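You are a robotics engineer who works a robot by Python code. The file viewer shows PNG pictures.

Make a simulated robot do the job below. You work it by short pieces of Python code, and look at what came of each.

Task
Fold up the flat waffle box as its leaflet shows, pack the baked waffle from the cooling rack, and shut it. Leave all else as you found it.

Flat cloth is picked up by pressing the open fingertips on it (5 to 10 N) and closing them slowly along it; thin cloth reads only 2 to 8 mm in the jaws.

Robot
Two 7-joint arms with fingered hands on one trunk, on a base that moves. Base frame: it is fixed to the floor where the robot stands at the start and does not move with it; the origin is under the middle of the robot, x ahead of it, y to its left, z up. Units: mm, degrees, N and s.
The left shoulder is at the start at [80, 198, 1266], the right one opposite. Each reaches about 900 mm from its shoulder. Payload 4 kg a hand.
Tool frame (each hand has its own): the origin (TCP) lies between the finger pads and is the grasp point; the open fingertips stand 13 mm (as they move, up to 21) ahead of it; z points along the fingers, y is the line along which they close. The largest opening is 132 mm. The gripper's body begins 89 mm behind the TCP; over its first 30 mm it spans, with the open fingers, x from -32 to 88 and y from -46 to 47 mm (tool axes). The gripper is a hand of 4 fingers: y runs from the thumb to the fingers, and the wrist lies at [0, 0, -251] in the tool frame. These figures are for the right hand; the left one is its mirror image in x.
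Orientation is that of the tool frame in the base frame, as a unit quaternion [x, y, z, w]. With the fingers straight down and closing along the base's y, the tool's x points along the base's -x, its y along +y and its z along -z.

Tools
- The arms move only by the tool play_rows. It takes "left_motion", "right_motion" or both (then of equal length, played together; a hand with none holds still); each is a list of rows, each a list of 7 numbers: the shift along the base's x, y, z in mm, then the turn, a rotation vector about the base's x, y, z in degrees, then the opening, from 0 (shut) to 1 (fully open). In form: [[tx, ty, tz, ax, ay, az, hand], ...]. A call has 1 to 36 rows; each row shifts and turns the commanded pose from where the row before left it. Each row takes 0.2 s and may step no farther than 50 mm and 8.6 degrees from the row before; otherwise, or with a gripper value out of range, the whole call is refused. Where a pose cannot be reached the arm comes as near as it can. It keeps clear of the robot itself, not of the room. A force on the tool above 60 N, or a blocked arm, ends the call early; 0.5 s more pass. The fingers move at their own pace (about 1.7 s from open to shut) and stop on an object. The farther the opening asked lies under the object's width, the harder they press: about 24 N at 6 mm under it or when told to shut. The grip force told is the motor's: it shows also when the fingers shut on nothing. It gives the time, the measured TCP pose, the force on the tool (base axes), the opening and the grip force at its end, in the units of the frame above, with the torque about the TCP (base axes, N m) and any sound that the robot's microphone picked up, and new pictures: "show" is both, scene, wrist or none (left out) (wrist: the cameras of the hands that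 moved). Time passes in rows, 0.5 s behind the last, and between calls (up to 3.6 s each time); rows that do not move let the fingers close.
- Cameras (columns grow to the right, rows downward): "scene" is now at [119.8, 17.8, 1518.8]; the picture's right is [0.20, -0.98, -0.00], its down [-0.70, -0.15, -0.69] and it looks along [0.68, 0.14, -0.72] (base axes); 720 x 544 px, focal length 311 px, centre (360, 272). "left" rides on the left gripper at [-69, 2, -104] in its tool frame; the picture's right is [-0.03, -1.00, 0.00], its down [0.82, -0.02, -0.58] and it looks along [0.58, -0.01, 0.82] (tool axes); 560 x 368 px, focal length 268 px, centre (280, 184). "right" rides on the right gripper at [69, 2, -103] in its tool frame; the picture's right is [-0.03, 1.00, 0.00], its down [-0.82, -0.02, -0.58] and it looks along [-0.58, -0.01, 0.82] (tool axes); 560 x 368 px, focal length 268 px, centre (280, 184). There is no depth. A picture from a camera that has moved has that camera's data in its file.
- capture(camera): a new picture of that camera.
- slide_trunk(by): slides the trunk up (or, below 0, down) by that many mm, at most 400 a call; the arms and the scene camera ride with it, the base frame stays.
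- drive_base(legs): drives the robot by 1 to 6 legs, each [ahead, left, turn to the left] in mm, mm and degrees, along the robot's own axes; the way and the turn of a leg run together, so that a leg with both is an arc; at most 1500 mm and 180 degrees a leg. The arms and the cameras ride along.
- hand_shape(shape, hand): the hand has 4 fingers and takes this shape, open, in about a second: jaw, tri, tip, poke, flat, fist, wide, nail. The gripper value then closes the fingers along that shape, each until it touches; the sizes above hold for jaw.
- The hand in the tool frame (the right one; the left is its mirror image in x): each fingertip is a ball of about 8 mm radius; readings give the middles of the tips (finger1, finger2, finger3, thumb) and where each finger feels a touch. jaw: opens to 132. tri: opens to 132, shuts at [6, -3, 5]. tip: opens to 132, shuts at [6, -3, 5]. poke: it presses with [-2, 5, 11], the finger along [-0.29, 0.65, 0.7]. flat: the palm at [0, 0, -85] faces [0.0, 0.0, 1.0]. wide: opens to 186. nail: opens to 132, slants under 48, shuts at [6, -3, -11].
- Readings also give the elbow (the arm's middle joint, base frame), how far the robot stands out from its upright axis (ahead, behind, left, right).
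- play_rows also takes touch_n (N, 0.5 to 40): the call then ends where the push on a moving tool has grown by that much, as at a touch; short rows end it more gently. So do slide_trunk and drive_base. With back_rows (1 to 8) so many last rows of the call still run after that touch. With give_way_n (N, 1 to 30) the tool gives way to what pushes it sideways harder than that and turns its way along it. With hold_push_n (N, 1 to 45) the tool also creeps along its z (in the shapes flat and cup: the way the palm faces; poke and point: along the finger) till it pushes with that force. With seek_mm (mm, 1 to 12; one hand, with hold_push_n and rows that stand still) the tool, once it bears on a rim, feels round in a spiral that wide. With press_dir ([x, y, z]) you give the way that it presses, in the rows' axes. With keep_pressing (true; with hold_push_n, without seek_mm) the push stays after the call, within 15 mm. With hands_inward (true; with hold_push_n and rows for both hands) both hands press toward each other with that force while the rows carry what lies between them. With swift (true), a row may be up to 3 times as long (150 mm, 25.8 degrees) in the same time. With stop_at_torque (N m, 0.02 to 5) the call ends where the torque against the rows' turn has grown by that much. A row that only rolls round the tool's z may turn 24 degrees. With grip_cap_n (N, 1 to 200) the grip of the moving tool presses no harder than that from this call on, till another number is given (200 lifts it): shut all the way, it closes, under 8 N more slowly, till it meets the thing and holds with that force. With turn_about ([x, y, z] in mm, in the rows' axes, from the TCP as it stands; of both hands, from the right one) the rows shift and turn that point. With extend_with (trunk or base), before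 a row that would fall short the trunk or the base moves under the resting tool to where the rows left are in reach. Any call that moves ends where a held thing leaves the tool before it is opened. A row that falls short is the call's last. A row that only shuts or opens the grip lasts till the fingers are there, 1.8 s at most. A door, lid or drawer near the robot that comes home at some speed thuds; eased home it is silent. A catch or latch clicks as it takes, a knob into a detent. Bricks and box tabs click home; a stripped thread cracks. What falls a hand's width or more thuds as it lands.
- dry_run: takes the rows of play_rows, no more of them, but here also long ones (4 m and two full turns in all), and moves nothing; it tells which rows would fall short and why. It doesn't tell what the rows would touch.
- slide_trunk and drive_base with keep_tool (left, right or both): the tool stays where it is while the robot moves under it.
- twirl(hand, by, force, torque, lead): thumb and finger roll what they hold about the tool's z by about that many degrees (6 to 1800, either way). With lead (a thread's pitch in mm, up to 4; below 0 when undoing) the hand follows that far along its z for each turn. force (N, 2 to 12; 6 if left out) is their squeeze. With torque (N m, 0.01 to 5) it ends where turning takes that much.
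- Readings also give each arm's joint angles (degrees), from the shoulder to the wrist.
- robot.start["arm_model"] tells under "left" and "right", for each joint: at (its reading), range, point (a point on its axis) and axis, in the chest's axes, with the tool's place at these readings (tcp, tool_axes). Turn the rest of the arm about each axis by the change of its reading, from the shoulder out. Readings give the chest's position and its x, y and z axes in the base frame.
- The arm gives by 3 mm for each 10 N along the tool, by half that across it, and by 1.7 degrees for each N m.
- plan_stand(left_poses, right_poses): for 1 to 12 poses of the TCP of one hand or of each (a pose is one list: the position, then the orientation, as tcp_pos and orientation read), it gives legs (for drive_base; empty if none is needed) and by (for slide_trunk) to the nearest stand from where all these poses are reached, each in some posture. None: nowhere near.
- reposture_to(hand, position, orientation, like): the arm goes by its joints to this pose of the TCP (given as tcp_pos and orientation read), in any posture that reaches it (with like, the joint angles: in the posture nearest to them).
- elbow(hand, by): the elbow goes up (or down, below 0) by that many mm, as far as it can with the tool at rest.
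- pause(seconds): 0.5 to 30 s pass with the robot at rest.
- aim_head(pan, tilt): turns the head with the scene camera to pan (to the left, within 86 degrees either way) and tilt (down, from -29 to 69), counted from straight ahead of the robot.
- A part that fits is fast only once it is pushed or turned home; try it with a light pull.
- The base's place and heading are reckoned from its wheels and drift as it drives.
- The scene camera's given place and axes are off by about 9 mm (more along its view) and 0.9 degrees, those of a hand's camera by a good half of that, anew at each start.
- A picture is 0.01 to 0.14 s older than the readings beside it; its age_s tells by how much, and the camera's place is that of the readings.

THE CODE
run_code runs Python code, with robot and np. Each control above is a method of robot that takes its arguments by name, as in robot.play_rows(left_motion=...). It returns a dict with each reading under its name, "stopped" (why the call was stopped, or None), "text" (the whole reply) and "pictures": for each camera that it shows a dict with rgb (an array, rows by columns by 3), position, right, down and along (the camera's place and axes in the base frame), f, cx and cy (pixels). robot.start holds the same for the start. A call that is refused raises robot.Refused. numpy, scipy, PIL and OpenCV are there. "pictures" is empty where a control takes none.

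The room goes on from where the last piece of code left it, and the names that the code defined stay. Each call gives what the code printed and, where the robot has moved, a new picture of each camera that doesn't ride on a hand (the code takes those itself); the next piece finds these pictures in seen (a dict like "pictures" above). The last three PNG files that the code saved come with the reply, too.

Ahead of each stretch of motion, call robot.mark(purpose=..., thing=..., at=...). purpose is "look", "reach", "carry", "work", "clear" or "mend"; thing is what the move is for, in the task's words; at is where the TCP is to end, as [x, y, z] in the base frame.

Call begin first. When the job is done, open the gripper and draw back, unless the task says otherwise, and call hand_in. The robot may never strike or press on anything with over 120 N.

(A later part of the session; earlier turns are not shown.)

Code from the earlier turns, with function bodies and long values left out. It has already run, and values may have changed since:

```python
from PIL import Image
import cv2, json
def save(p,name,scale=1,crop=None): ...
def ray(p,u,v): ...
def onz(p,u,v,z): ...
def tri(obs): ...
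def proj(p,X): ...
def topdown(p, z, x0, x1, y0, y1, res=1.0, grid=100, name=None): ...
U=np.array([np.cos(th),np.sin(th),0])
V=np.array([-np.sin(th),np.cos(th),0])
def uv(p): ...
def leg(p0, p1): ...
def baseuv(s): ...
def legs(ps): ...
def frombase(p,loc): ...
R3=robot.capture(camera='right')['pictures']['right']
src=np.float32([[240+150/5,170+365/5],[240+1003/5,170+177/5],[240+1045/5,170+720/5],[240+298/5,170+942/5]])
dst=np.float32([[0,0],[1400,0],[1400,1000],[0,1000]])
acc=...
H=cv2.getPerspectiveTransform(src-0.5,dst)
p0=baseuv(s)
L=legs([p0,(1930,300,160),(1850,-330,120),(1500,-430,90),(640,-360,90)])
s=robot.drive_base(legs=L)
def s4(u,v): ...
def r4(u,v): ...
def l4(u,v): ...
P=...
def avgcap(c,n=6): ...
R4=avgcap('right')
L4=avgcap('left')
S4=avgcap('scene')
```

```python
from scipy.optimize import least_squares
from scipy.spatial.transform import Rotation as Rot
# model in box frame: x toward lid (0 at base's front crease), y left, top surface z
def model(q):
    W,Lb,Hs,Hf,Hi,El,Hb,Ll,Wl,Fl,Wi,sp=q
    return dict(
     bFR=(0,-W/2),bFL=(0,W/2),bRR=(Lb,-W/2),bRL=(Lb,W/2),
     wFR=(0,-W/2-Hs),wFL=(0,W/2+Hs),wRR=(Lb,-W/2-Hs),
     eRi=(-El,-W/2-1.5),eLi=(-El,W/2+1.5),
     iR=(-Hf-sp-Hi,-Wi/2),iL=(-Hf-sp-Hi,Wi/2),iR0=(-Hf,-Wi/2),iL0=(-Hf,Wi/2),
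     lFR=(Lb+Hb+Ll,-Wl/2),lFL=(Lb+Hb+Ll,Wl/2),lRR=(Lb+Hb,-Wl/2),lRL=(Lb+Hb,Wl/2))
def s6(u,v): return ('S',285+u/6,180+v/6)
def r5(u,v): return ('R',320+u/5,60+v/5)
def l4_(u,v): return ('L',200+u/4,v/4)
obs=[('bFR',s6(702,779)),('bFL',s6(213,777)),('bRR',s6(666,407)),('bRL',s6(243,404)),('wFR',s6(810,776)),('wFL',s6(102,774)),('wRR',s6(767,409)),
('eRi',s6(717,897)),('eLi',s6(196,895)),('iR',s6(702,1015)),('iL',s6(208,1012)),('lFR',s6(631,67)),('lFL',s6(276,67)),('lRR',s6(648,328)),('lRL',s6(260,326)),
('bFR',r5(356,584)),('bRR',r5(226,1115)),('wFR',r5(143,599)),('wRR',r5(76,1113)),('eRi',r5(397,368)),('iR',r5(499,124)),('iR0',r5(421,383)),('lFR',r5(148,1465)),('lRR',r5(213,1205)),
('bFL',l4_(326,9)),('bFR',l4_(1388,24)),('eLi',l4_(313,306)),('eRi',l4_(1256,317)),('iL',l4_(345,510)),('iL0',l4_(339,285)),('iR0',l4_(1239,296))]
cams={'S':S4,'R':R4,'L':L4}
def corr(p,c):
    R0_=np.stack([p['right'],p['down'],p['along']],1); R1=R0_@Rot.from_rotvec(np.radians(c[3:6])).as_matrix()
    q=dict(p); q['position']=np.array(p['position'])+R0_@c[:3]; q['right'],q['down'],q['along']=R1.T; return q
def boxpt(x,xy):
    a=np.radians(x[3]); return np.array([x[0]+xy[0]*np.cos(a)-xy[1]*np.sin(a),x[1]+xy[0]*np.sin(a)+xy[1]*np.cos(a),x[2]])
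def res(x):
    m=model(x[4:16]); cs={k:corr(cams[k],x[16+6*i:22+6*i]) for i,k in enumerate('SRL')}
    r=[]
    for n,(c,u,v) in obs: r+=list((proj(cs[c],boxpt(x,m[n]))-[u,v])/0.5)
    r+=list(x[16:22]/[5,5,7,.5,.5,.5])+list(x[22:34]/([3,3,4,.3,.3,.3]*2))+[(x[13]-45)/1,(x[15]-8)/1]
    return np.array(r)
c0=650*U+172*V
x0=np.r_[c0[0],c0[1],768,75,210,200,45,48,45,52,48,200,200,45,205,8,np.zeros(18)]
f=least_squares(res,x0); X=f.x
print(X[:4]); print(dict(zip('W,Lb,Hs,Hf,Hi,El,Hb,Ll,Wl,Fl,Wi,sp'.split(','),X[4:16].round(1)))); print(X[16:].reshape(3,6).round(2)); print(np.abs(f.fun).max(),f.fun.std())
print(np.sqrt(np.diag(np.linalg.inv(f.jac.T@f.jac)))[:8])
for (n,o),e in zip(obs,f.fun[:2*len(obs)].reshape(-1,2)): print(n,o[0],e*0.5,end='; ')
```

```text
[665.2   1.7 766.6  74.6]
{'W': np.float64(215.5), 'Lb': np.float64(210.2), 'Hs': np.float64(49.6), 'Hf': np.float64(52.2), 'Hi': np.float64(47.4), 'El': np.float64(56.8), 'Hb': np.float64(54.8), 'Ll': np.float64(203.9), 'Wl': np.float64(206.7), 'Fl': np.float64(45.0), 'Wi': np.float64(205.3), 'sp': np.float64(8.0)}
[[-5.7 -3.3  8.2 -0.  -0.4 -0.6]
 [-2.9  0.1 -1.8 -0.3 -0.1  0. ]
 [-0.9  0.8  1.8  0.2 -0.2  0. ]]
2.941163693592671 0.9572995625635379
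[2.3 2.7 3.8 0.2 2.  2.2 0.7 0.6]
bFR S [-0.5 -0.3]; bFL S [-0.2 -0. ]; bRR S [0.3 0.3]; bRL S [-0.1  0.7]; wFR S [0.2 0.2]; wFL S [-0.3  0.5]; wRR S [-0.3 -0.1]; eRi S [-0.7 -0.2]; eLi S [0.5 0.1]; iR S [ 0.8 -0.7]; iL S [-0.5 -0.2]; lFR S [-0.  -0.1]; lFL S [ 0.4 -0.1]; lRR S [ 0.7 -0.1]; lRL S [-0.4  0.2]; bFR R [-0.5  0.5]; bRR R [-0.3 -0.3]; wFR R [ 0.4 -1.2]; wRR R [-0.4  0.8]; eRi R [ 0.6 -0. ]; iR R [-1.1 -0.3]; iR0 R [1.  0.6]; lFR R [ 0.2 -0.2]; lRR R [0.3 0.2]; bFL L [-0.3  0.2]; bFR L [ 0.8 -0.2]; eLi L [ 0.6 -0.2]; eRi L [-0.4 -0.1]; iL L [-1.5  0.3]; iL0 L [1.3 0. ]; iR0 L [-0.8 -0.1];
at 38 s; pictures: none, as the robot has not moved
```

```python
CC={k:X[16+6*i:22+6*i].copy() for i,k in enumerate(['scene','right','left'])}
# work frame W: the blank's frame as it lies now
Wa=np.radians(X[3]); WO=np.array([X[0],X[1],0.]); WR=Rot.from_euler('z',Wa).as_matrix()
def w2b(p): return WO+WR@np.array(p,float)
def b2w(p): return WR.T@(np.array(p,float)-WO)
def camW(p,c):
    q=corr(p,CC[c]); q['position']=b2w(q['position'])
    for k in('right','down','along'): q[k]=WR.T@q[k]
    return q
S4w,R4w,L4w=camW(S4,'scene'),camW(R4,'right'),camW(L4,'left')
print('table corner',onz(L4w,229.5,158.3,763.5),onz(S4w,293,364,763.5),'edge L',onz(L4w,213.5,0,763.5),onz(S4w,322.5,133.5,763.5),'edge F',onz(L4w,560,164,763.5),onz(R4w,560,33,763.5),onz(R4w,0,48,763.5))
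print('robot',b2w([527.4,-493.3,0]))
print('crossbar',tri([(S4w,335,402),(R4w,405,25)]))
print('base front',[onz(S4w,360,451,z) for z in (200,300,350)])
# finger joints in the tool frame
tc=dict(position=np.array([69,2,-103.]),right=np.array([-0.03,1,0]),down=np.array([-0.82,-0.02,-0.58]),along=np.array([-0.58,-0.01,0.82]),f=268,cx=280,cy=184)
def onx(p,u,v,x):
    o,d=ray(p,u,v); return o+d*(x-o[0])/d[0]
for n,u,v,x in [('f1 dist',983,277,28),('f1 mid',1053,382,29),('th dist',204,292,28),('f2 dist',909,432,-8),('f3 dist',278,438,-8),('tip1',920,272,18),('tip2',868,402,-18),('tipth',255,283,18),('tip3',305,410,-18)]: print(n,onx(tc,u/2,v/2,x))
topdown(R4w,766.6,-200,300,-550,50,0.6,grid=50,name='r.png')
topdown(S4w,766.6,-200,700,-550,250,0.8,grid=50,name='a.png')
```

```text
table corner [-146.4  164.3  763.5] [-145.3  163.   763.5] edge L [  1.  162.8 763.5] [832.3 160.2 763.5] edge F [-149.1 -211.9  763.5] [-146.4   11.3  763.5] [-153.3 -487.5  763.5]
robot [-513.8    1.4    0. ]
crossbar (array([-103.4,  103.3,  186.9]), [2.7, 2.7])
base front [array([-277.1,    2.5,  200. ]), array([-285.9,    2.5,  300. ]), array([-290.3,    2.5,  350. ])]
f1 dist [ 28.   71.1 -21.9]
f1 mid [ 29.   59.8 -51.8]
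th dist [ 28.  -60.  -19.6]
f2 dist [ -8.   72.5 -20.1]
f3 dist [ -8.  -59.8 -17.6]
tip1 [18.  76.8  0.9]
tip2 [-18.   77.5   2. ]
tipth [ 18.  -65.8   4.4]
tip3 [-18.  -65.3   4. ]
at 38 s; pictures: r.png, a.png
```

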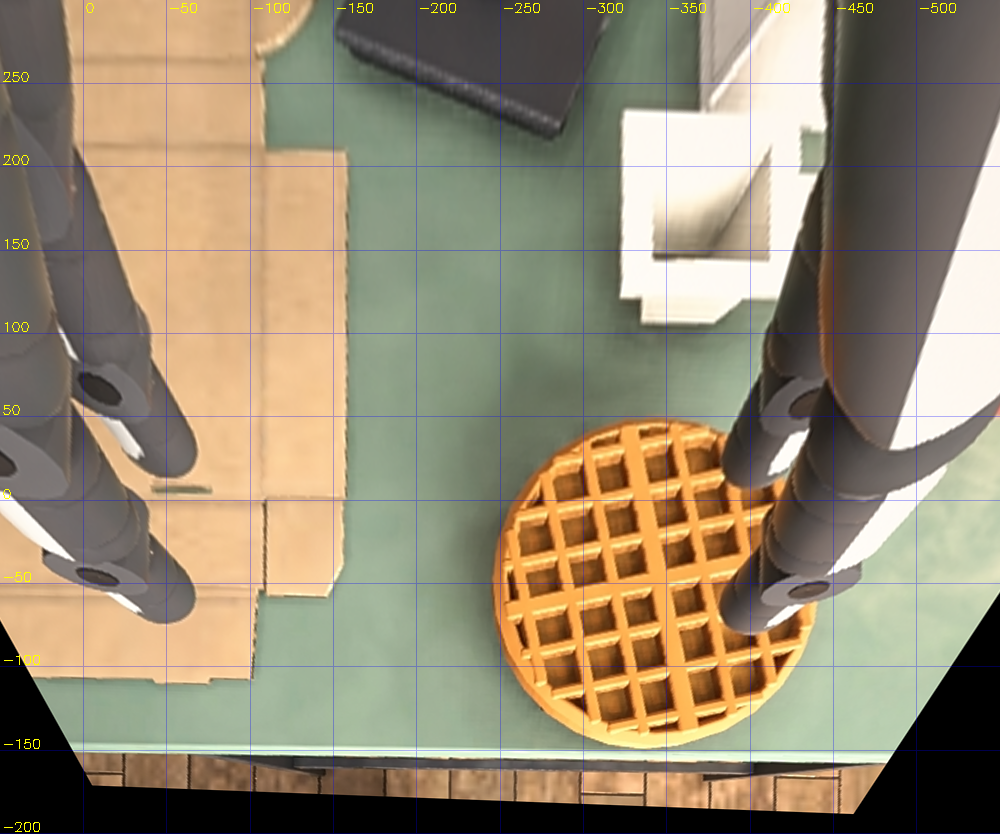

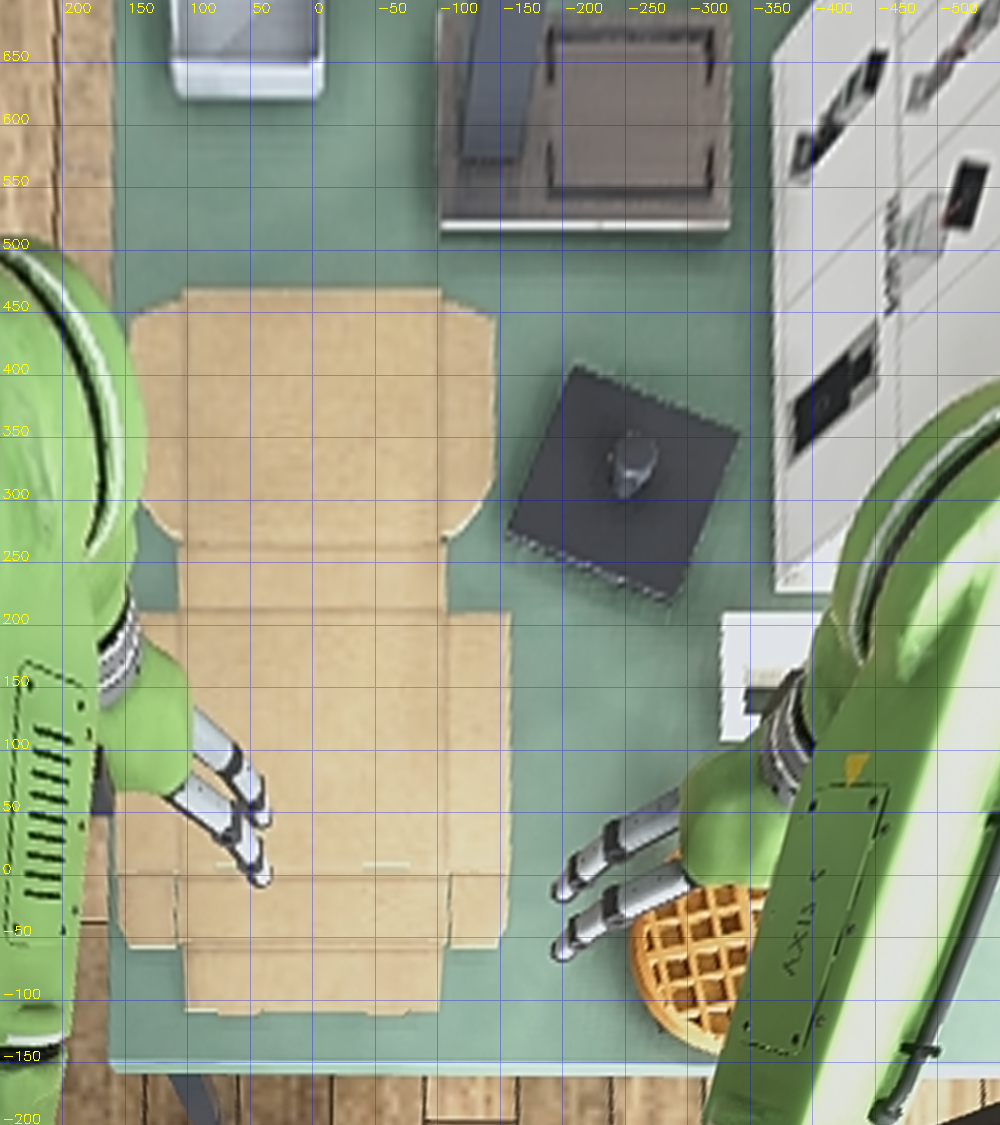

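```python
st=s
def toolpt(s,h,p): return np.array(s[h+'_tcp_pos'])+Rot.from_quat(s[h+'_orientation']).apply(p)
fo=[('R',toolpt(st,'right',[18,-73.5,4.7]),259/2,282/2),('R',toolpt(st,'right',[-18,-74,4.6]),307/2,410/2),('R',toolpt(st,'right',[18,73.6,5.5]),916/2,270/2),('R',toolpt(st,'right',[-17.5,74,5]),866/2,401/2),
('L',toolpt(st,'left',[-18,74,5]),210/2,259/2),('L',toolpt(st,'left',[18,74,5]),261/2,400/2),('L',toolpt(st,'left',[-18,-74,4.5]),906/2,274/2),('L',toolpt(st,'left',[18,-74,4.8]),851/2,411/2),
('S',toolpt(st,'left',[-18,-74,4.5]),285+367/6,180+683/6),('S',toolpt(st,'left',[18,-74,4.5]),285+362/6,180+777/6),('S',toolpt(st,'right',[-18,74,5]),160+831/3,100+640/3),('S',toolpt(st,'right',[18,74,5]),160+838/3,100+692/3)]
def res2(x):
    cs={k:corr(cams[k],x[16+6*i:22+6*i]) for i,k in enumerate('SRL')}
    r=list(res(x))
    for c,p,u,v in fo: r+=list((proj(cs[c],p)-[u,v])/(0.7 if c=='S' else 1.5))
    return np.array(r)
f=least_squares(res2,X); X=f.x
print(X[:4],X[4:16]); print(X[16:].reshape(3,6).round(2)); print(f.fun[-24:])
print(np.sqrt(np.diag(np.linalg.inv(f.jac.T@f.jac)))[:8])
CC={k:X[16+6*i:22+6*i].copy() for i,k in enumerate(['scene','right','left'])}
Wa=np.radians(X[3]); WO=np.array([X[0],X[1],0.]); WR=Rot.from_euler('z',Wa).as_matrix(); WRot=Rot.from_matrix(WR)
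S4w,R4w,L4w=camW(S4,'scene'),camW(R4,'right'),camW(L4,'left')
zt=X[2]-3
print('table corner',onz(L4w,229.5,158.3,zt),onz(S4w,293,364,zt),'edge L',onz(L4w,213.5,0,zt),onz(S4w,322.5,133.5,zt),'edge F',onz(L4w,560,164,zt),onz(R4w,560,33,zt),onz(R4w,0,48,zt))
DOWN=Rot.from_quat([0,1,0,0])
def ori(*steps):
    r=DOWN
    for ax,a in steps: r=Rot.from_euler(ax,a,degrees=True)*r
    return r
def pose(h,s=None):
    s=s or st
    return b2w(s[h+'_tcp_pos']),WRot.inv()*Rot.from_quat(s[h+'_orientation'])
grip={'left':1.0,'right':1.0}
from scipy.spatial.transform import Slerp
def path(h,wps,step=35,astep=7.0,n=None,start=None):
    # wps: list of (pos,rot,opening[,step]); returns absolute samples
    p,r=start or pose(h); g=grip[h]; out=[(p,r,g)]
    for w in wps:
        p1=np.array(w[0],float) if w[0] is not None else p; r1=w[1] if w[1] is not None else r; g1=g if w[2] is None else w[2]
        stp=w[3] if len(w)>3 else step
        k=max(1,int(np.ceil(np.linalg.norm(p1-p)/stp-1e-6)),int(np.ceil(np.degrees((r1*r.inv()).magnitude())/astep-1e-6)))
        if len(w)>4: k=max(k,w[4])
        sl=Slerp([0,1],Rot.concatenate([r,r1]))
        for i in range(1,k+1): out.append((p+(p1-p)*i/k,sl(i/k),g+(g1-g)*i/k))
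        p,r,g=p1,r1,g1
    return out
def smooth(sm,it=1):
    P_=np.array([a[0] for a in sm])
    for _ in range(it):
        if len(P_)>2: P_[1:-1]=0.25*P_[:-2]+0.5*P_[1:-1]+0.25*P_[2:]
    return [(p,a[1],a[2]) for p,a in zip(P_,sm)]
def resample(sm,n):
    m=len(sm)-1
    if m==n: return sm
    t=np.linspace(0,m,n+1); sl=Slerp(np.arange(m+1),Rot.concatenate([a[1] for a in sm])); P_=np.array([a[0] for a in sm]); G=[a[2] for a in sm]
    return [(np.array([np.interp(x,np.arange(m+1),P_[:,j]) for j in range(3)]),sl(x),float(np.interp(x,np.arange(m+1),G))) for x in t]
def rows(sm):
    return [[float(v) for v in np.r_[WR@(b[0]-a[0]),WR@np.degrees((b[1]*a[1].inv()).as_rotvec()),np.clip(b[2],0,1)]] for a,b in zip(sm[:-1],sm[1:])]
def kwargs(L=None,R=None):
    if L and R:
        n=max(len(L),len(R))-1; L,R=resample(L,n),resample(R,n)
    k={}
    if L: k['left_motion']=rows(L)
    if R: k['right_motion']=rows(R)
    return k
def dry(L=None,R=None): print(robot.dry_run(**kwargs(L,R))['text'])
def report(s):
    print('t',s['time'],'stopped:',s['stopped'])
    for h in('left','right'):
        p,r=pose(h,s); print(h,p,'z',r.apply([0,0,1]).round(2).tolist(),'F',WR.T@np.array(s[h+'_force']),'T',(WR.T@np.array(s[h+'_torque'])).round(2).tolist(),'w',s[h+'_grip_width'],'gf',s[h+'_grasp_force'],'j',s[h+'_joint angles'])
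    known=('time','left_tcp_pos','right_tcp_pos','left_orientation','right_orientation','left_force','right_force','left_torque','right_torque','left_grip_width','right_grip_width','left_grasp_force','right_grasp_force','left_shape','right_shape','left_fingertips','right_fingertips','left_joint angles','right_joint angles','left_elbow','right_elbow','trunk travel left (down, up)','robot x, y, heading','stands out','chest position','chest axes','head pan, tilt')
    for ln in s['text'].split('\n'):
        if ln.split(':')[0] not in known: print('  >',ln)
def play(L=None,R=None,**kw):
    global st
    st=robot.play_rows(**kwargs(L,R),**kw)
    if L: grip['left']=L[-1][2]
    if R: grip['right']=R[-1][2]
    report(st); return st
def mark(purpose,thing,at): robot.mark(purpose=purpose,thing=thing,at=[float(round(v)) for v in w2b(at)])
def cap(c,n=3): return camW(avgcap(c,n),c)
report(st)
OL=ori(('x',-45))
print(OL.apply([0,0,1]))
Lp=smooth(path('left',[((-90,290,860),OL,1.0)]))
Rp=smooth(path('right',[((60,-70,860),DOWN,1.0),((125,-15,800),DOWN,1.0)]))
dry(Lp,Rp)
```

```text
[666.6   0.1 764.1  74.7] [216.2 210.6  49.8  52.4  47.5  56.9  54.6 203.4 207.2  45.  205.9   8. ]
[[-5.6 -3.7  6.9 -0.2 -0.3 -0.8]
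 [-5.9 -0.2 -1.9 -0.1 -0.1 -0.3]
 [-0.3  1.7  5.   0.4 -0.  -0. ]]
[ 0.1  1.2 -0.8 -0.4 -0.5  0.6  0.7 -1.   0.2  0.7 -0.1 -1.3  0.2  1.5 -0.4 -0.9 -0.7  0.8 -0.5 -0.5  0.3  0.8  0.3 -1. ]
[0.5 0.7 1.1 0.1 0.7 1.3 0.5 0.4]
table corner [-146.2  164.5  761.1] [-145.8  163.7  761.1] edge L [  0.9 163.2 761.1] [830.3 159.8 761.1] edge F [-149.4 -212.3  761.1] [-147.3   11.5  761.1] [-153.3 -491.6  761.1]
t 38.1 stopped: None
left [-62.6 108.4 924.6] z [-0.0, 0.0, -1.0] F [-0.5 -0.4  0.8] T [0.0, 0.03, 0.0] w 131.8 gf 0.0 j [-13.2, -27.3, 87.9, 57.3, 106.4, 163.3, -150.5]
right [-112.7 -231.   927. ] z [0.0, 0.0, -1.0] F [0.2 0.8 0.7] T [-0.01, 0.02, 0.01] w 132.0 gf 0.0 j [5.4, -45.3, 95.3, 68.1, 105.8, 163.9, 10.3]
[ 0.  -0.7 -0.7]
left hand would fall short: row 10, 11 (row 10: joint 3, 7 at its end (1 is at the shoulder); short by 15.0 mm and 3.0 degrees; another posture of the arm reaches the last pose; with extend_with the robot looks for a place from which the rows are in reach)
left fingertips at the last pose, as now bent (base frame): [[320.0, 18.0, 804.0], [310.0, -16.0, 804.0], [411.0, -44.0, 909.0], [420.0, -9.0, 909.0]]
right fingertips at the last pose, as now bent (base frame): [[637.0, 117.0, 795.0], [646.0, 152.0, 795.0], [789.0, 113.0, 795.0], [780.0, 78.0, 795.0]]
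at 38 s; pictures: scene
```

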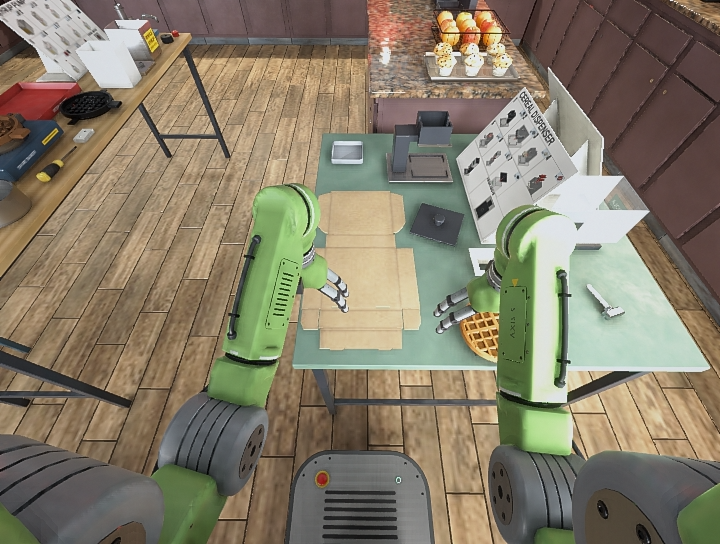

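```python
AM=robot.start['arm_model']
def fk(h,q,allpts=False):
    m=AM[h]; R_=np.eye(3); t=np.zeros(3); pts=[]
    for i in range(7):
        a=np.array(m['axis'][i]); a=a/np.linalg.norm(a); p=np.array(m['point'][i]); pts.append(R_@p+t)
        Ri=Rot.from_rotvec(a*np.radians(q[i]-m['at'][i])).as_matrix()
        t=R_@(p-Ri@p)+t; R_=R_@Ri
    P_=R_@np.array(m['tcp'])+t; A=R_@np.array(m['tool_axes']).T
    return (P_,A,pts) if allpts else (P_,A)
def chest(s=None,d=(0,0,0)):
    s=s or st
    return b2w(s['chest position'])+np.array(d),WR.T@np.array(s['chest axes']).T
def ik(h,p,r,q0=None,d=(0,0,0)):
    cp,cR=chest(d=d); pc=cR.T@(np.array(p)-cp); Rc=cR.T@r.as_matrix()
    q0=np.array(st[h+'_joint angles'] if q0 is None else q0,float); rg=np.array(AM[h]['range'])
    q0=np.clip(q0,rg[:,0]+0.1,rg[:,1]-0.1)
    def f(q):
        P_,A=fk(h,q); return np.r_[P_-pc,300*Rot.from_matrix(A@Rc.T).as_rotvec(),0.02*(q-q0)]
    s_=least_squares(f,q0,bounds=(rg[:,0],rg[:,1]),max_nfev=60); return s_.x,np.linalg.norm(s_.fun[:6])
def ikpath(h,sm,q0=None,d=(0,0,0),every=2,verbose=False):
    q=q0; worst=0; qs=[]
    for a in sm[::every]+[sm[-1]]:
        q,e=ik(h,a[0],a[1],q,d); worst=max(worst,e); qs.append(q)
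        if verbose: print(a[0],q.round(),round(e,1))
    return q,worst
for h in('left','right'):
    P_,A=fk(h,st[h+'_joint angles']); cp,cR=chest(); print(cp+cR@P_,pose(h)[0])
for yaw in (-30,0,30,60,90,180,-90,-179):
  for tilt in (30,45,60):
    O=ori(('z',yaw),('x',-tilt))
    q,e=ikpath('left',path('left',[((-100,230,760),O,1)]),every=4)
    print(yaw,tilt,q.round(),round(e,1))
```

```text
[-64.  108.3 924.6] [-62.6 108.4 924.6]
[-114.9 -230.6  927.1] [-112.7 -231.   927. ]
-30 30 [  19.  -36.   81.   42.  164.  117. -172.] 46.9
-30 45 [  22.   -3.   10.   96.  164.  138. -172.] 93.4
-30 60 [  24.   10.  -12.  106.  164.  148. -172.] 138.6
0 30 [  26.  -23.   56.   61.  158.  135. -161.] 0.0
0 45 [  33.  -16.   53.   49.  164.  142. -172.] 0.0
0 60 [  34.   15.  -12.   87.  164.  156. -172.] 43.0
30 30 [  26.  -21.   50.   67.  156.  138. -132.] 0.0
30 45 [  33.  -13.   46.   56.  162.  145. -143.] 0.0
30 60 [  38.   -2.   35.   47.  164.  154. -156.] 0.0
60 30 [  26.  -16.   39.   76.  152.  144. -105.] 0.0
60 45 [  33.  -10.   38.   63.  159.  149. -115.] 0.0
60 60 [  38.   -2.   34.   47.  164.  154. -126.] 0.0
90 30 [ 26. -13.  34.  80. 151. 146. -76.] 0.0
90 45 [ 33. -10.  38.  63. 159. 149. -85.] 0.0
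90 60 [ 38.  -2.  34.  47. 164. 154. -96.] 0.0
180 30 [-107.  -66.  -26.  120.   76.   41.  -81.] 232.3
180 45 [-107.  -66.  -26.  108.   40.   54.  -46.] 231.1
180 60 [-107.  -66.  -26.  102.   25.   68.  -36.] 295.7
-90 30 [ -10.  -66.   95.   50.  164.   74. -172.] 198.2
-90 45 [ -11.  -53.   59.   89.  164.   88. -172.] 244.9
-90 60 [  -9.  -13.  -12.  135.  164.  105. -172.] 288.4
-179 30 [-107.  -66.  -26.  120.   76.   41.  -80.] 231.8
-179 45 [-107.  -66.  -26.  108.   40.   54.  -45.] 230.9
-179 60 [-107.  -66.  -26.  102.   25.   68.  -35.] 295.7
at 38 s; pictures: none, as the robot has not moved
```

```python
OL=ori(('x',-32),('z',5))
def via(p,r,off): return np.array(p,float)-r.apply(off)
PL=[0,-74,5]; PR=[0,74,5]
Lp=smooth(path('left',[(via((-100,245,800),OL,PL),OL,1.0)]))
Rp=smooth(path('right',[((60,-70,860),DOWN,1.0),((125,-15,795),DOWN,1.0)]))
dry(Lp,Rp)
for p in [(-100,195,745),(-100,140,795)]:
    print(ikpath('left',path('left',[(via(p,OL,PL),OL,1)]),every=4))
```

```text
every row is in reach
left fingertips at the last pose, as now bent (base frame): [[282.0, 8.0, 722.0], [276.0, -28.0, 722.0], [399.0, -50.0, 800.0], [406.0, -14.0, 800.0]]
right fingertips at the last pose, as now bent (base frame): [[637.0, 117.0, 790.0], [646.0, 152.0, 790.0], [789.0, 113.0, 791.0], [780.0, 78.0, 791.0]]
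(array([  32.9,  -17.4,   46.2,   58.1,  164. ,  126.5, -159.8]), np.float64(0.01152924895052833))
(array([  25. ,  -27.7,   55.5,   66.7,  163.5,  130.9, -151.7]), np.float64(0.012565218769101709))
at 38 s; pictures: scene
```

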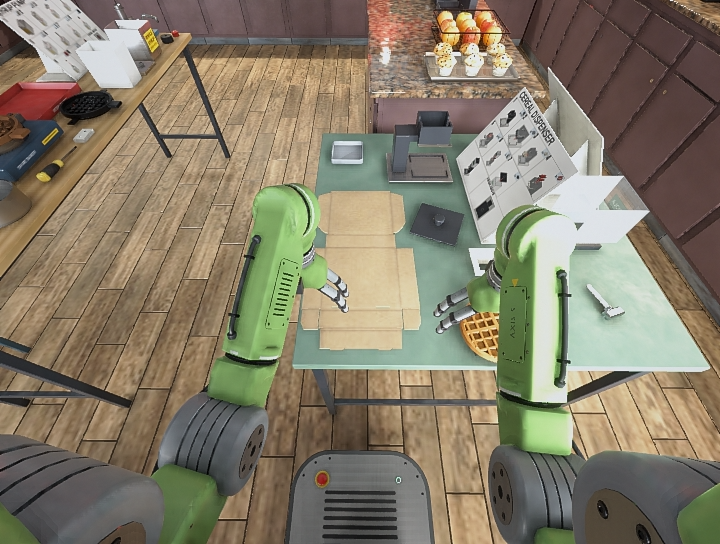

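```python
mark('reach','flat waffle box',(125,-15,777))
play(Lp,Rp)
play(R=path('right',[((125,-15,768),DOWN,1.0,4)]),touch_n=3)
print(st['right_fingertips'])
R5=cap('right'); save(R5,'r.png',2); L5=cap('left'); save(L5,'l.png',2)
```

```text
t 41.4 stopped: None
left [-105.2  312.8  763.6] z [0.05, -0.53, -0.85] F [ 0.5  0.2 -1. ] T [0.01, 0.0, -0.01] w 131.8 gf 0.0 j [39.5, -19.2, 62.5, 48.1, 155.1, 138.2, -171.5]
right [124.5 -11.3 794.5] z [-0.0, -0.0, -1.0] F [ 0.2 -0.3 -0.1] T [0.02, -0.0, 0.01] w 132.0 gf 0.0 j [-19.1, 43.9, 15.3, 30.3, 144.8, 108.9, 73.6]
  > left joints allow a turn about the tool's z of: [0.0, -350.0]
  > right joints allow a turn about the tool's z of: [100.0, -250.0]
t 43.4 stopped: stopped in row 7 (right hand): the force on the tool changed by as much as was asked; the commanded pose now lies on the row's line, as far along as the tool got
left [-105.4  312.4  764. ] z [0.05, -0.53, -0.85] F [-0.6 -0.1  0. ] T [0.01, 0.0, 0.01] w 131.8 gf 0.0 j [39.5, -19.3, 62.6, 48.1, 155.1, 138.2, -171.5]
right [122.8 -17.1 775.4] z [0.0, 0.0, -1.0] F [-0.  -0.7  2. ] T [0.01, -0.03, -0.01] w 132.1 gf 0.0 j [-18.6, 44.4, 12.4, 30.0, 147.1, 104.6, 74.6]
  > right_touch: [[18.1, 74.5, 12.9], [-17.9, 74.3, 13.1], [-18.4, -73.6, 13.4], [18.5, -74.4, 12.8]]
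  > right joints allow a turn about the tool's z of: [100.0, -250.0]
  > stopped in row 7 (right hand): the force on the tool changed by as much as was asked; the commanded pose now lies on the row's line, as far along as the tool got
[[17.7, 73.6, 5.5], [-17.4, 74.1, 5.0], [-18.3, -74.0, 4.6], [18.3, -73.3, 4.7]]
at 43 s; pictures: scene, r.png, l.png
```

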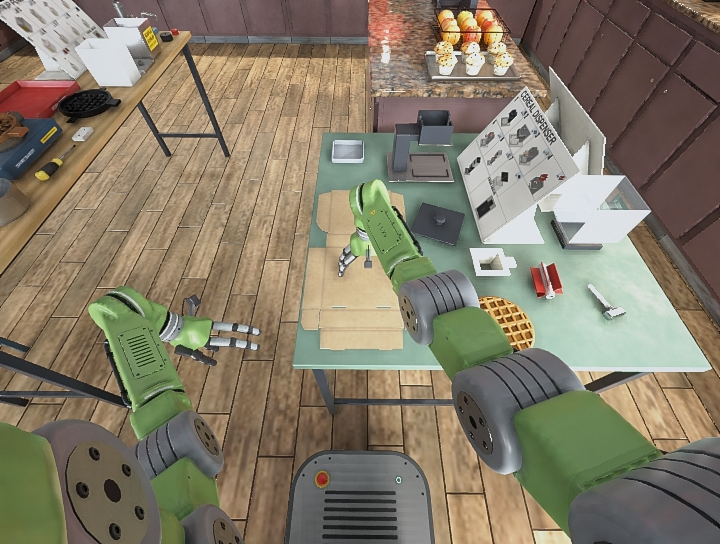

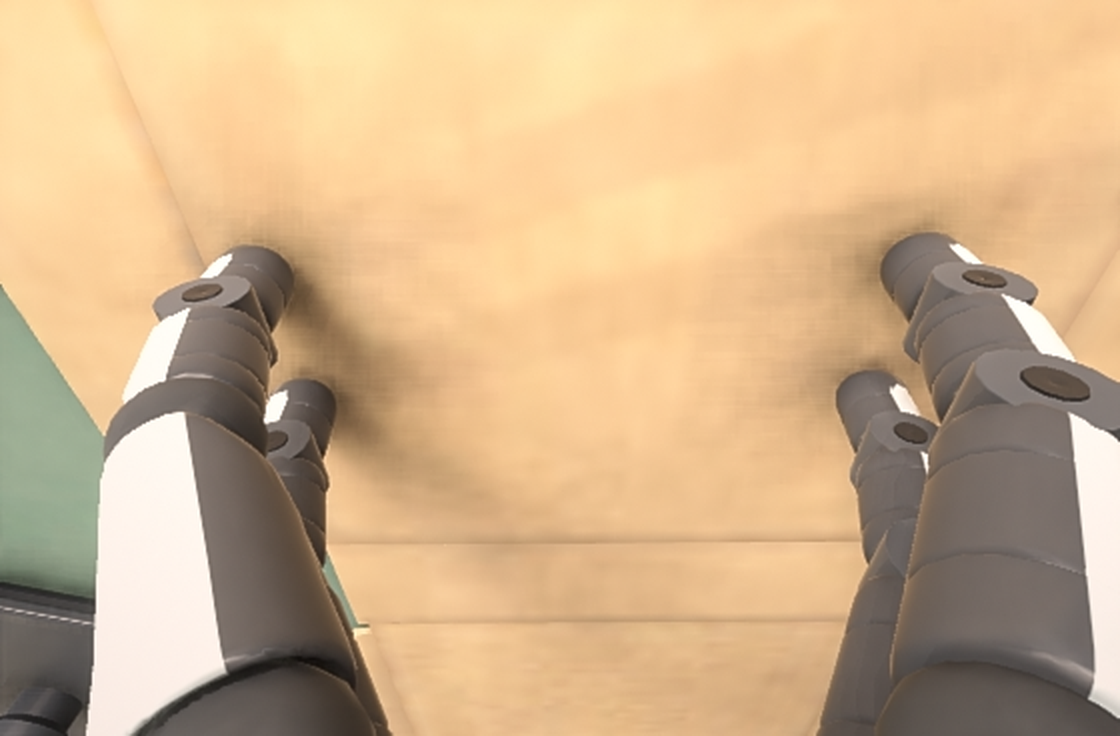

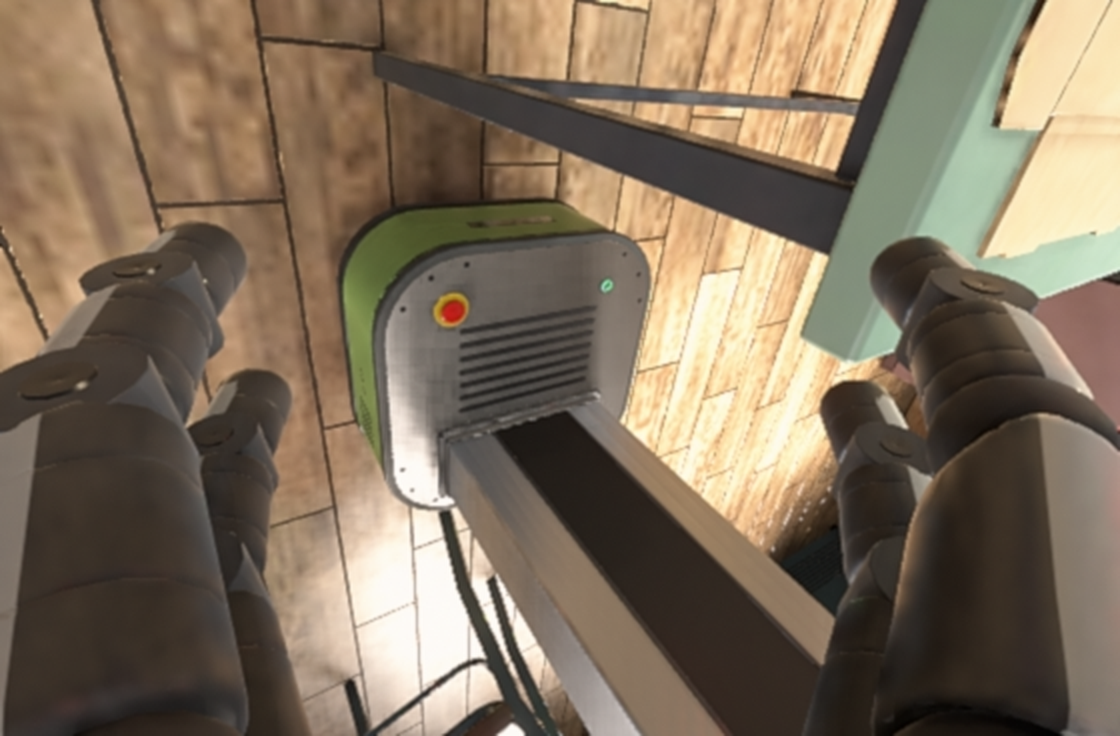

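```python
p,r=pose('right'); hold0=p.copy()
tgt=p+[-205,50,0]
mark('work','flat waffle box',tgt)
sm=path('right',[(p,r,1.0,10,2),(p+(tgt-p)*0.04,r,1.0,5),(p+(tgt-p)*0.96,r,1.0,16),(tgt,r,1.0,5)])
play(R=sm,hold_push_n=8,keep_pressing=True)
S5=cap('scene'); topdown(S5,762.5,-400,400,-400,400,0.8,grid=50,name='a.png'); L5=cap('left'); save(L5,'l.png',2)
```

```text
t 47.7 stopped: None
left [-106.   313.5  764.4] z [0.05, -0.53, -0.85] F [-0.8  0.7 -0.2] T [0.01, -0.03, 0.0] w 131.8 gf 0.1 j [39.4, -19.0, 62.4, 48.0, 155.2, 138.1, -171.4]
right [-78.8  32.6 775.3] z [0.01, 0.0, -1.0] F [ 3.9 -0.6  9.9] T [-0.06, -0.03, -0.01] w 131.7 gf 0.1 j [-33.8, -5.8, 42.3, 68.6, 131.5, 131.9, 74.6]
  > right_still pressing with: 8
  > right_touch: [[18.4, 73.9, 12.2], [-17.3, 73.9, 11.6], [-17.6, -73.6, 12.1], [18.7, -72.5, 12.3]]
  > right joints allow a turn about the tool's z of: [100.0, -260.0]
at 48 s; pictures: scene, a.png, l.png
```

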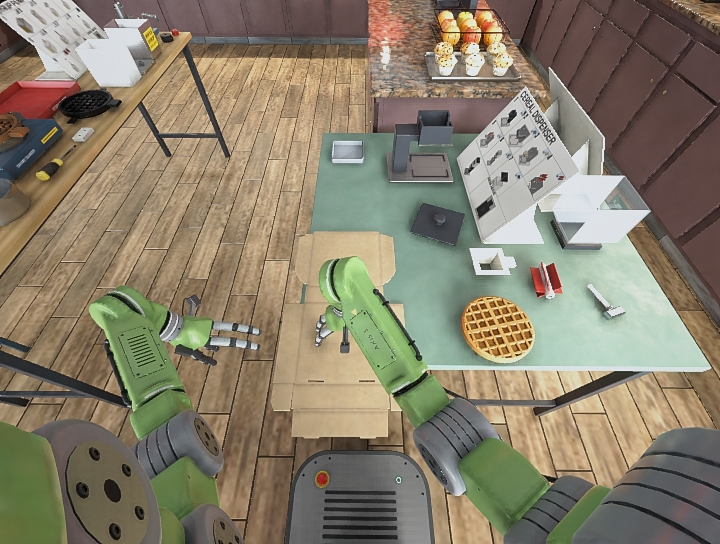

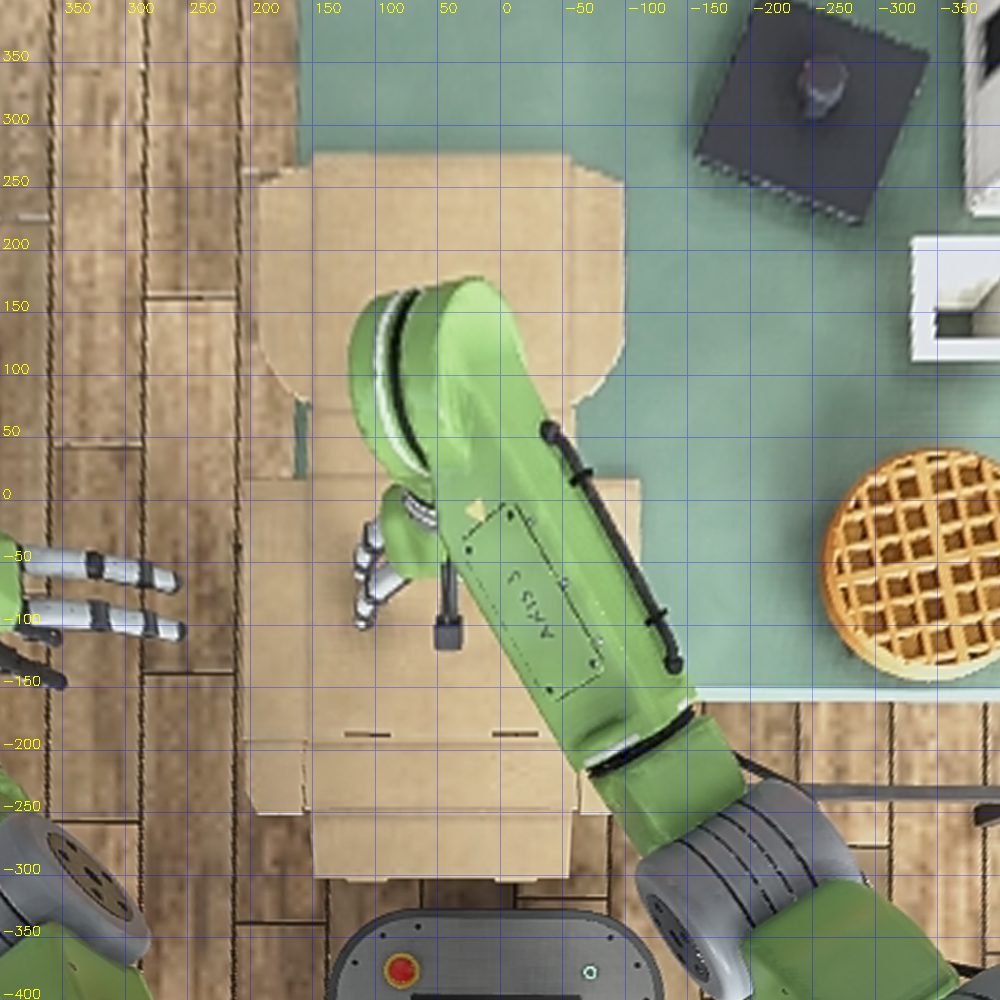

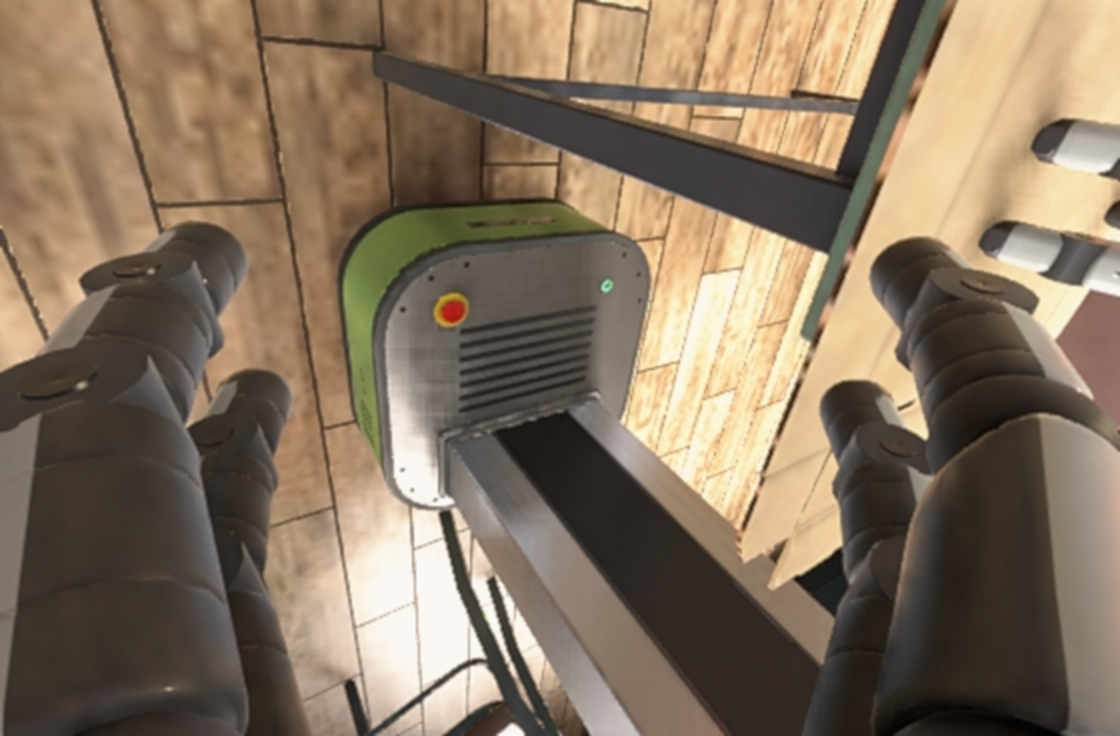

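```python
BX,BY,BZ=-195.0,47.0,762.5
def wallpt(side,phi,r=36,off=10,x=100):
    a=np.radians(phi); return np.array([BX+x,BY+side*(108+r*np.cos(a)+off*np.sin(a)),BZ-1.5+r*np.sin(a)-off*np.cos(a)])
hy=BY+108
wp=[(-97,hy+75,760),(-95,hy+62,735),(-95,hy+42,733)]
mark('reach','left side wall',via(wp[-1],OL,PL))
sm=smooth(path('left',[(via(p,OL,PL),OL,1.0,20) for p in wp]))
sm2=path('left',[(via(wallpt(1,a),OL,PL),OL,1.0,9) for a in (0,15,30,45)],start=sm[-1][:2])
dry(sm+sm2[1:])
```

```text
every row is in reach
left fingertips at the last pose, as now bent (base frame): [[342.0, -3.0, 701.0], [335.0, -38.0, 701.0], [459.0, -60.0, 780.0], [465.0, -25.0, 780.0]]
at 48 s; pictures: scene
```

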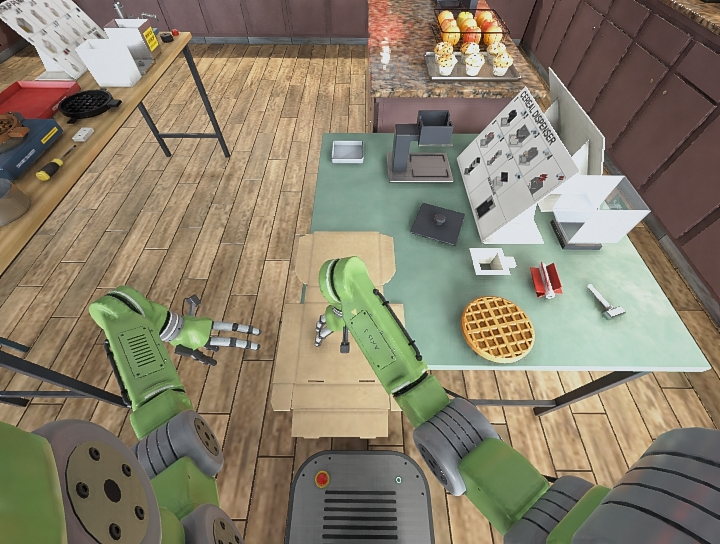

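```python
mark('work','left side wall',via(wallpt(1,45),OL,PL))
play(L=sm+sm2[1:])
L5=cap('left'); save(L5,'l.png',2); S5=cap('scene'); save(S5,'a.png',5,(220,220,440,450))
```

```text
t 51.4 stopped: None
left [-99.5 252.1 742.4] z [0.05, -0.52, -0.85] F [-1.3  4.3 -3.3] T [0.05, -0.09, -0.11] w 131.9 gf 0.1 j [31.2, -21.9, 53.5, 61.0, 160.7, 132.9, -159.8]
right [-81.8  31.5 776.4] z [0.01, 0.01, -1.0] F [ 0.5 -1.6  8.6] T [0.27, -0.02, -0.01] w 130.5 gf 0.1 j [-33.6, -6.5, 43.2, 69.1, 131.3, 133.0, 73.7]
  > left_touch: [-, -, [19.4, -78.1, -15.2], -]
  > right_still pressing with: 8
  > right_touch: [[19.4, 75.7, 11.0], [-18.2, 74.7, 11.1], [-18.1, -74.1, 11.9], [18.0, -73.5, 12.7]]
  > left joints allow a turn about the tool's z of: [10.0, -330.0]
at 51 s; pictures: scene, l.png, a.png
```

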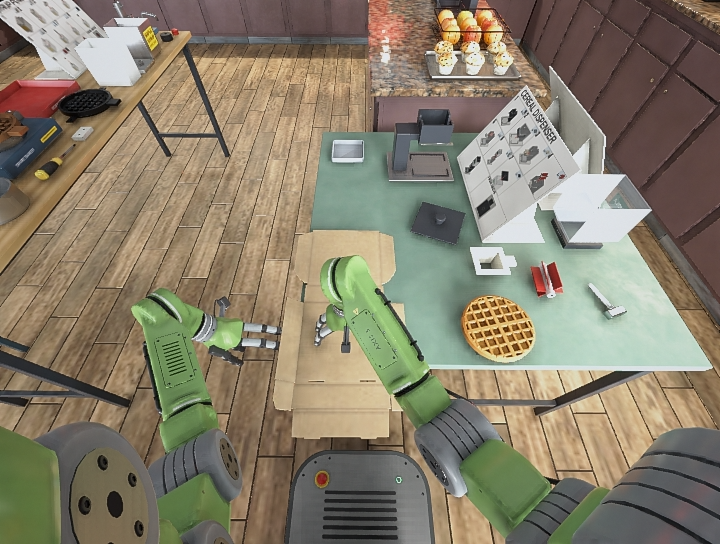

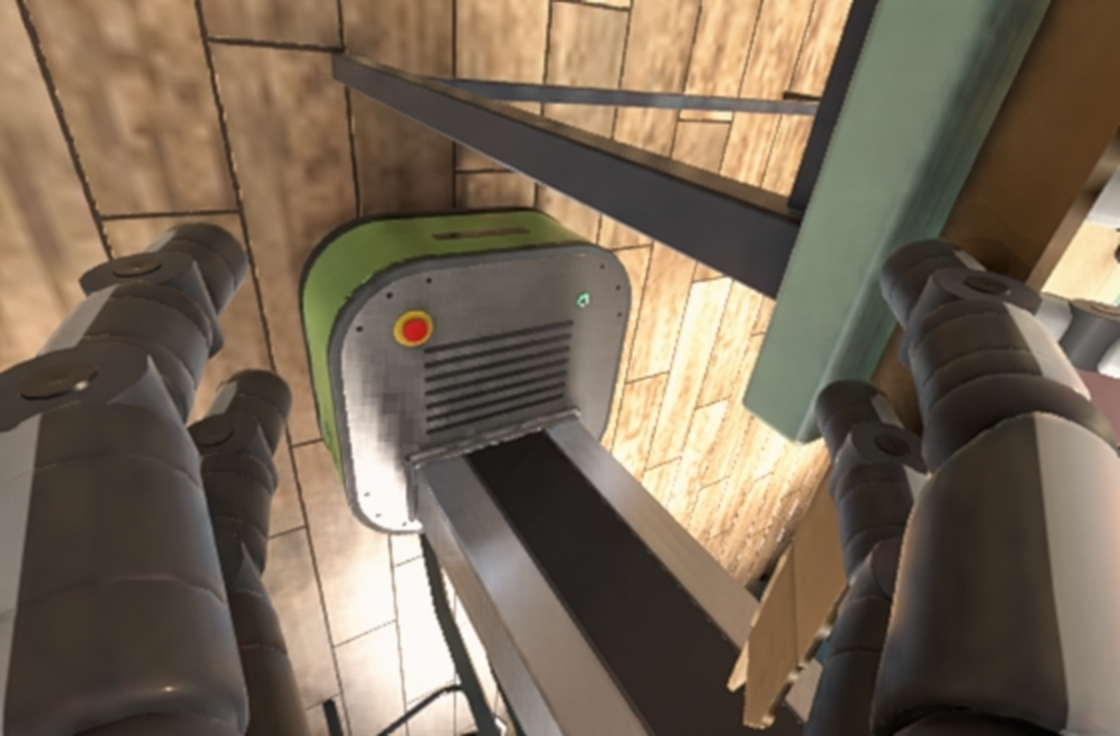

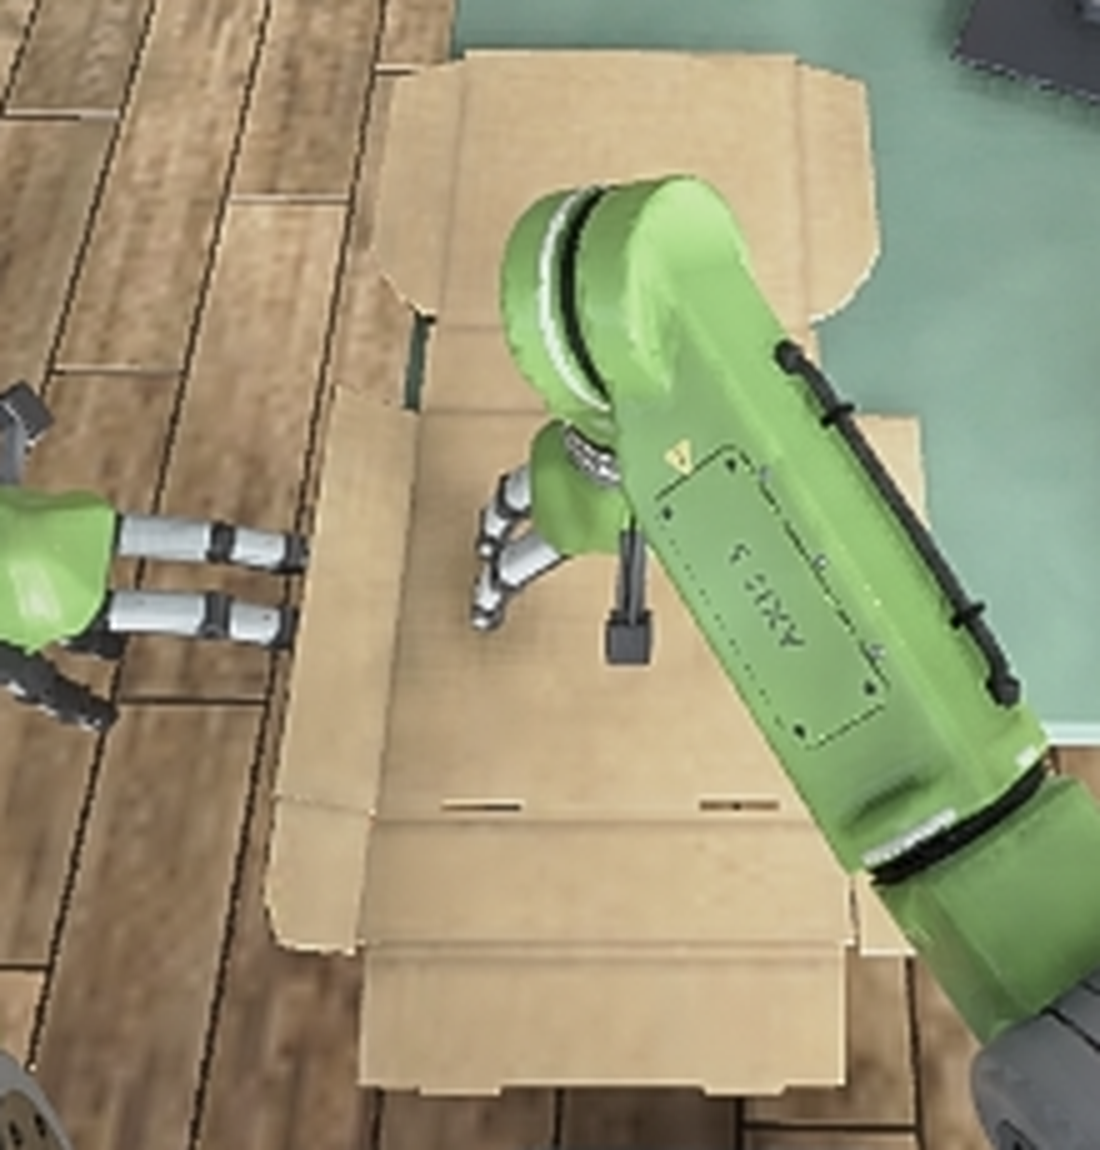

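```python
def hold(h,n,k=3):
    global st
    st=robot.play_rows(**{h+'_motion':[[0,0,0,0,0,0,grip[h]]]*k},hold_push_n=n,keep_pressing=True); report(st)
hold('right',16)
mark('work','left side wall',via(wallpt(1,115,39),OL,PL))
sm=path('left',[(via(wallpt(1,a,39),OL,PL),OL,1.0,10) for a in (57,70,82,94,105,115)])
play(L=sm)
print(st['left_fingertips'])
L5=cap('left'); save(L5,'l.png',2); S5=cap('scene'); save(S5,'a.png',5,(220,220,440,450))
```

```text
t 52.6 stopped: None
left [-100.2  250.9  742.1] z [0.05, -0.52, -0.85] F [-0.4  2.3 -4.9] T [0.17, -0.08, -0.04] w 131.6 gf 0.0 j [31.0, -21.9, 53.5, 61.0, 160.8, 132.7, -159.5]
right [-80.1  32.2 774.5] z [0.01, 0.0, -1.0] F [-1.  -1.7 14.6] T [-0.06, 0.09, 0.04] w 131.7 gf 0.0 j [-33.8, -6.0, 42.8, 68.7, 131.2, 132.7, 73.9]
  > left_mean force: [-2.72, 0.97, -4.72]
  > left_touch: [-, -, [17.9, -78.1, -13.7], -]
  > right_mean force: [1.89, -1.07, 12.6]
  > right_still pressing with: 16
  > right_touch: [[18.5, 73.9, 13.0], [-18.5, 74.2, 11.8], [-18.2, -75.4, 10.6], [19.2, -77.3, 10.8]]
  > right joints allow a turn about the tool's z of: [100.0, -260.0]
t 54.5 stopped: None
left [-100.7  213.7  768.6] z [0.04, -0.53, -0.84] F [ 0.1  4.1 -0.1] T [-0.12, 0.02, 0.0] w 131.5 gf 0.0 j [26.0, -26.5, 56.5, 66.6, 160.6, 135.7, -154.6]
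right [-80.1  32.1 774.1] z [0.01, -0.0, -1.0] F [-1.  -3.4 14. ] T [-0.09, 0.1, 0.06] w 131.2 gf 0.1 j [-33.9, -5.8, 42.7, 68.5, 131.0, 132.7, 74.1]
  > left_touch: [-, -, [18.9, -87.3, 6.7], -]
  > right_still pressing with: 16
  > right_touch: [[19.3, 75.3, 10.0], [-17.4, 73.6, 10.3], [-18.5, -74.5, 11.2], [18.5, -76.5, 11.7]]
  > left joints allow a turn about the tool's z of: [20.0, -330.0]
[[-17.9, 74.1, 5.1], [18.2, 74.1, 4.8], [17.7, -83.0, 0.7], [-17.7, -73.3, 5.0]]
at 54 s; pictures: scene, l.png, a.png
```

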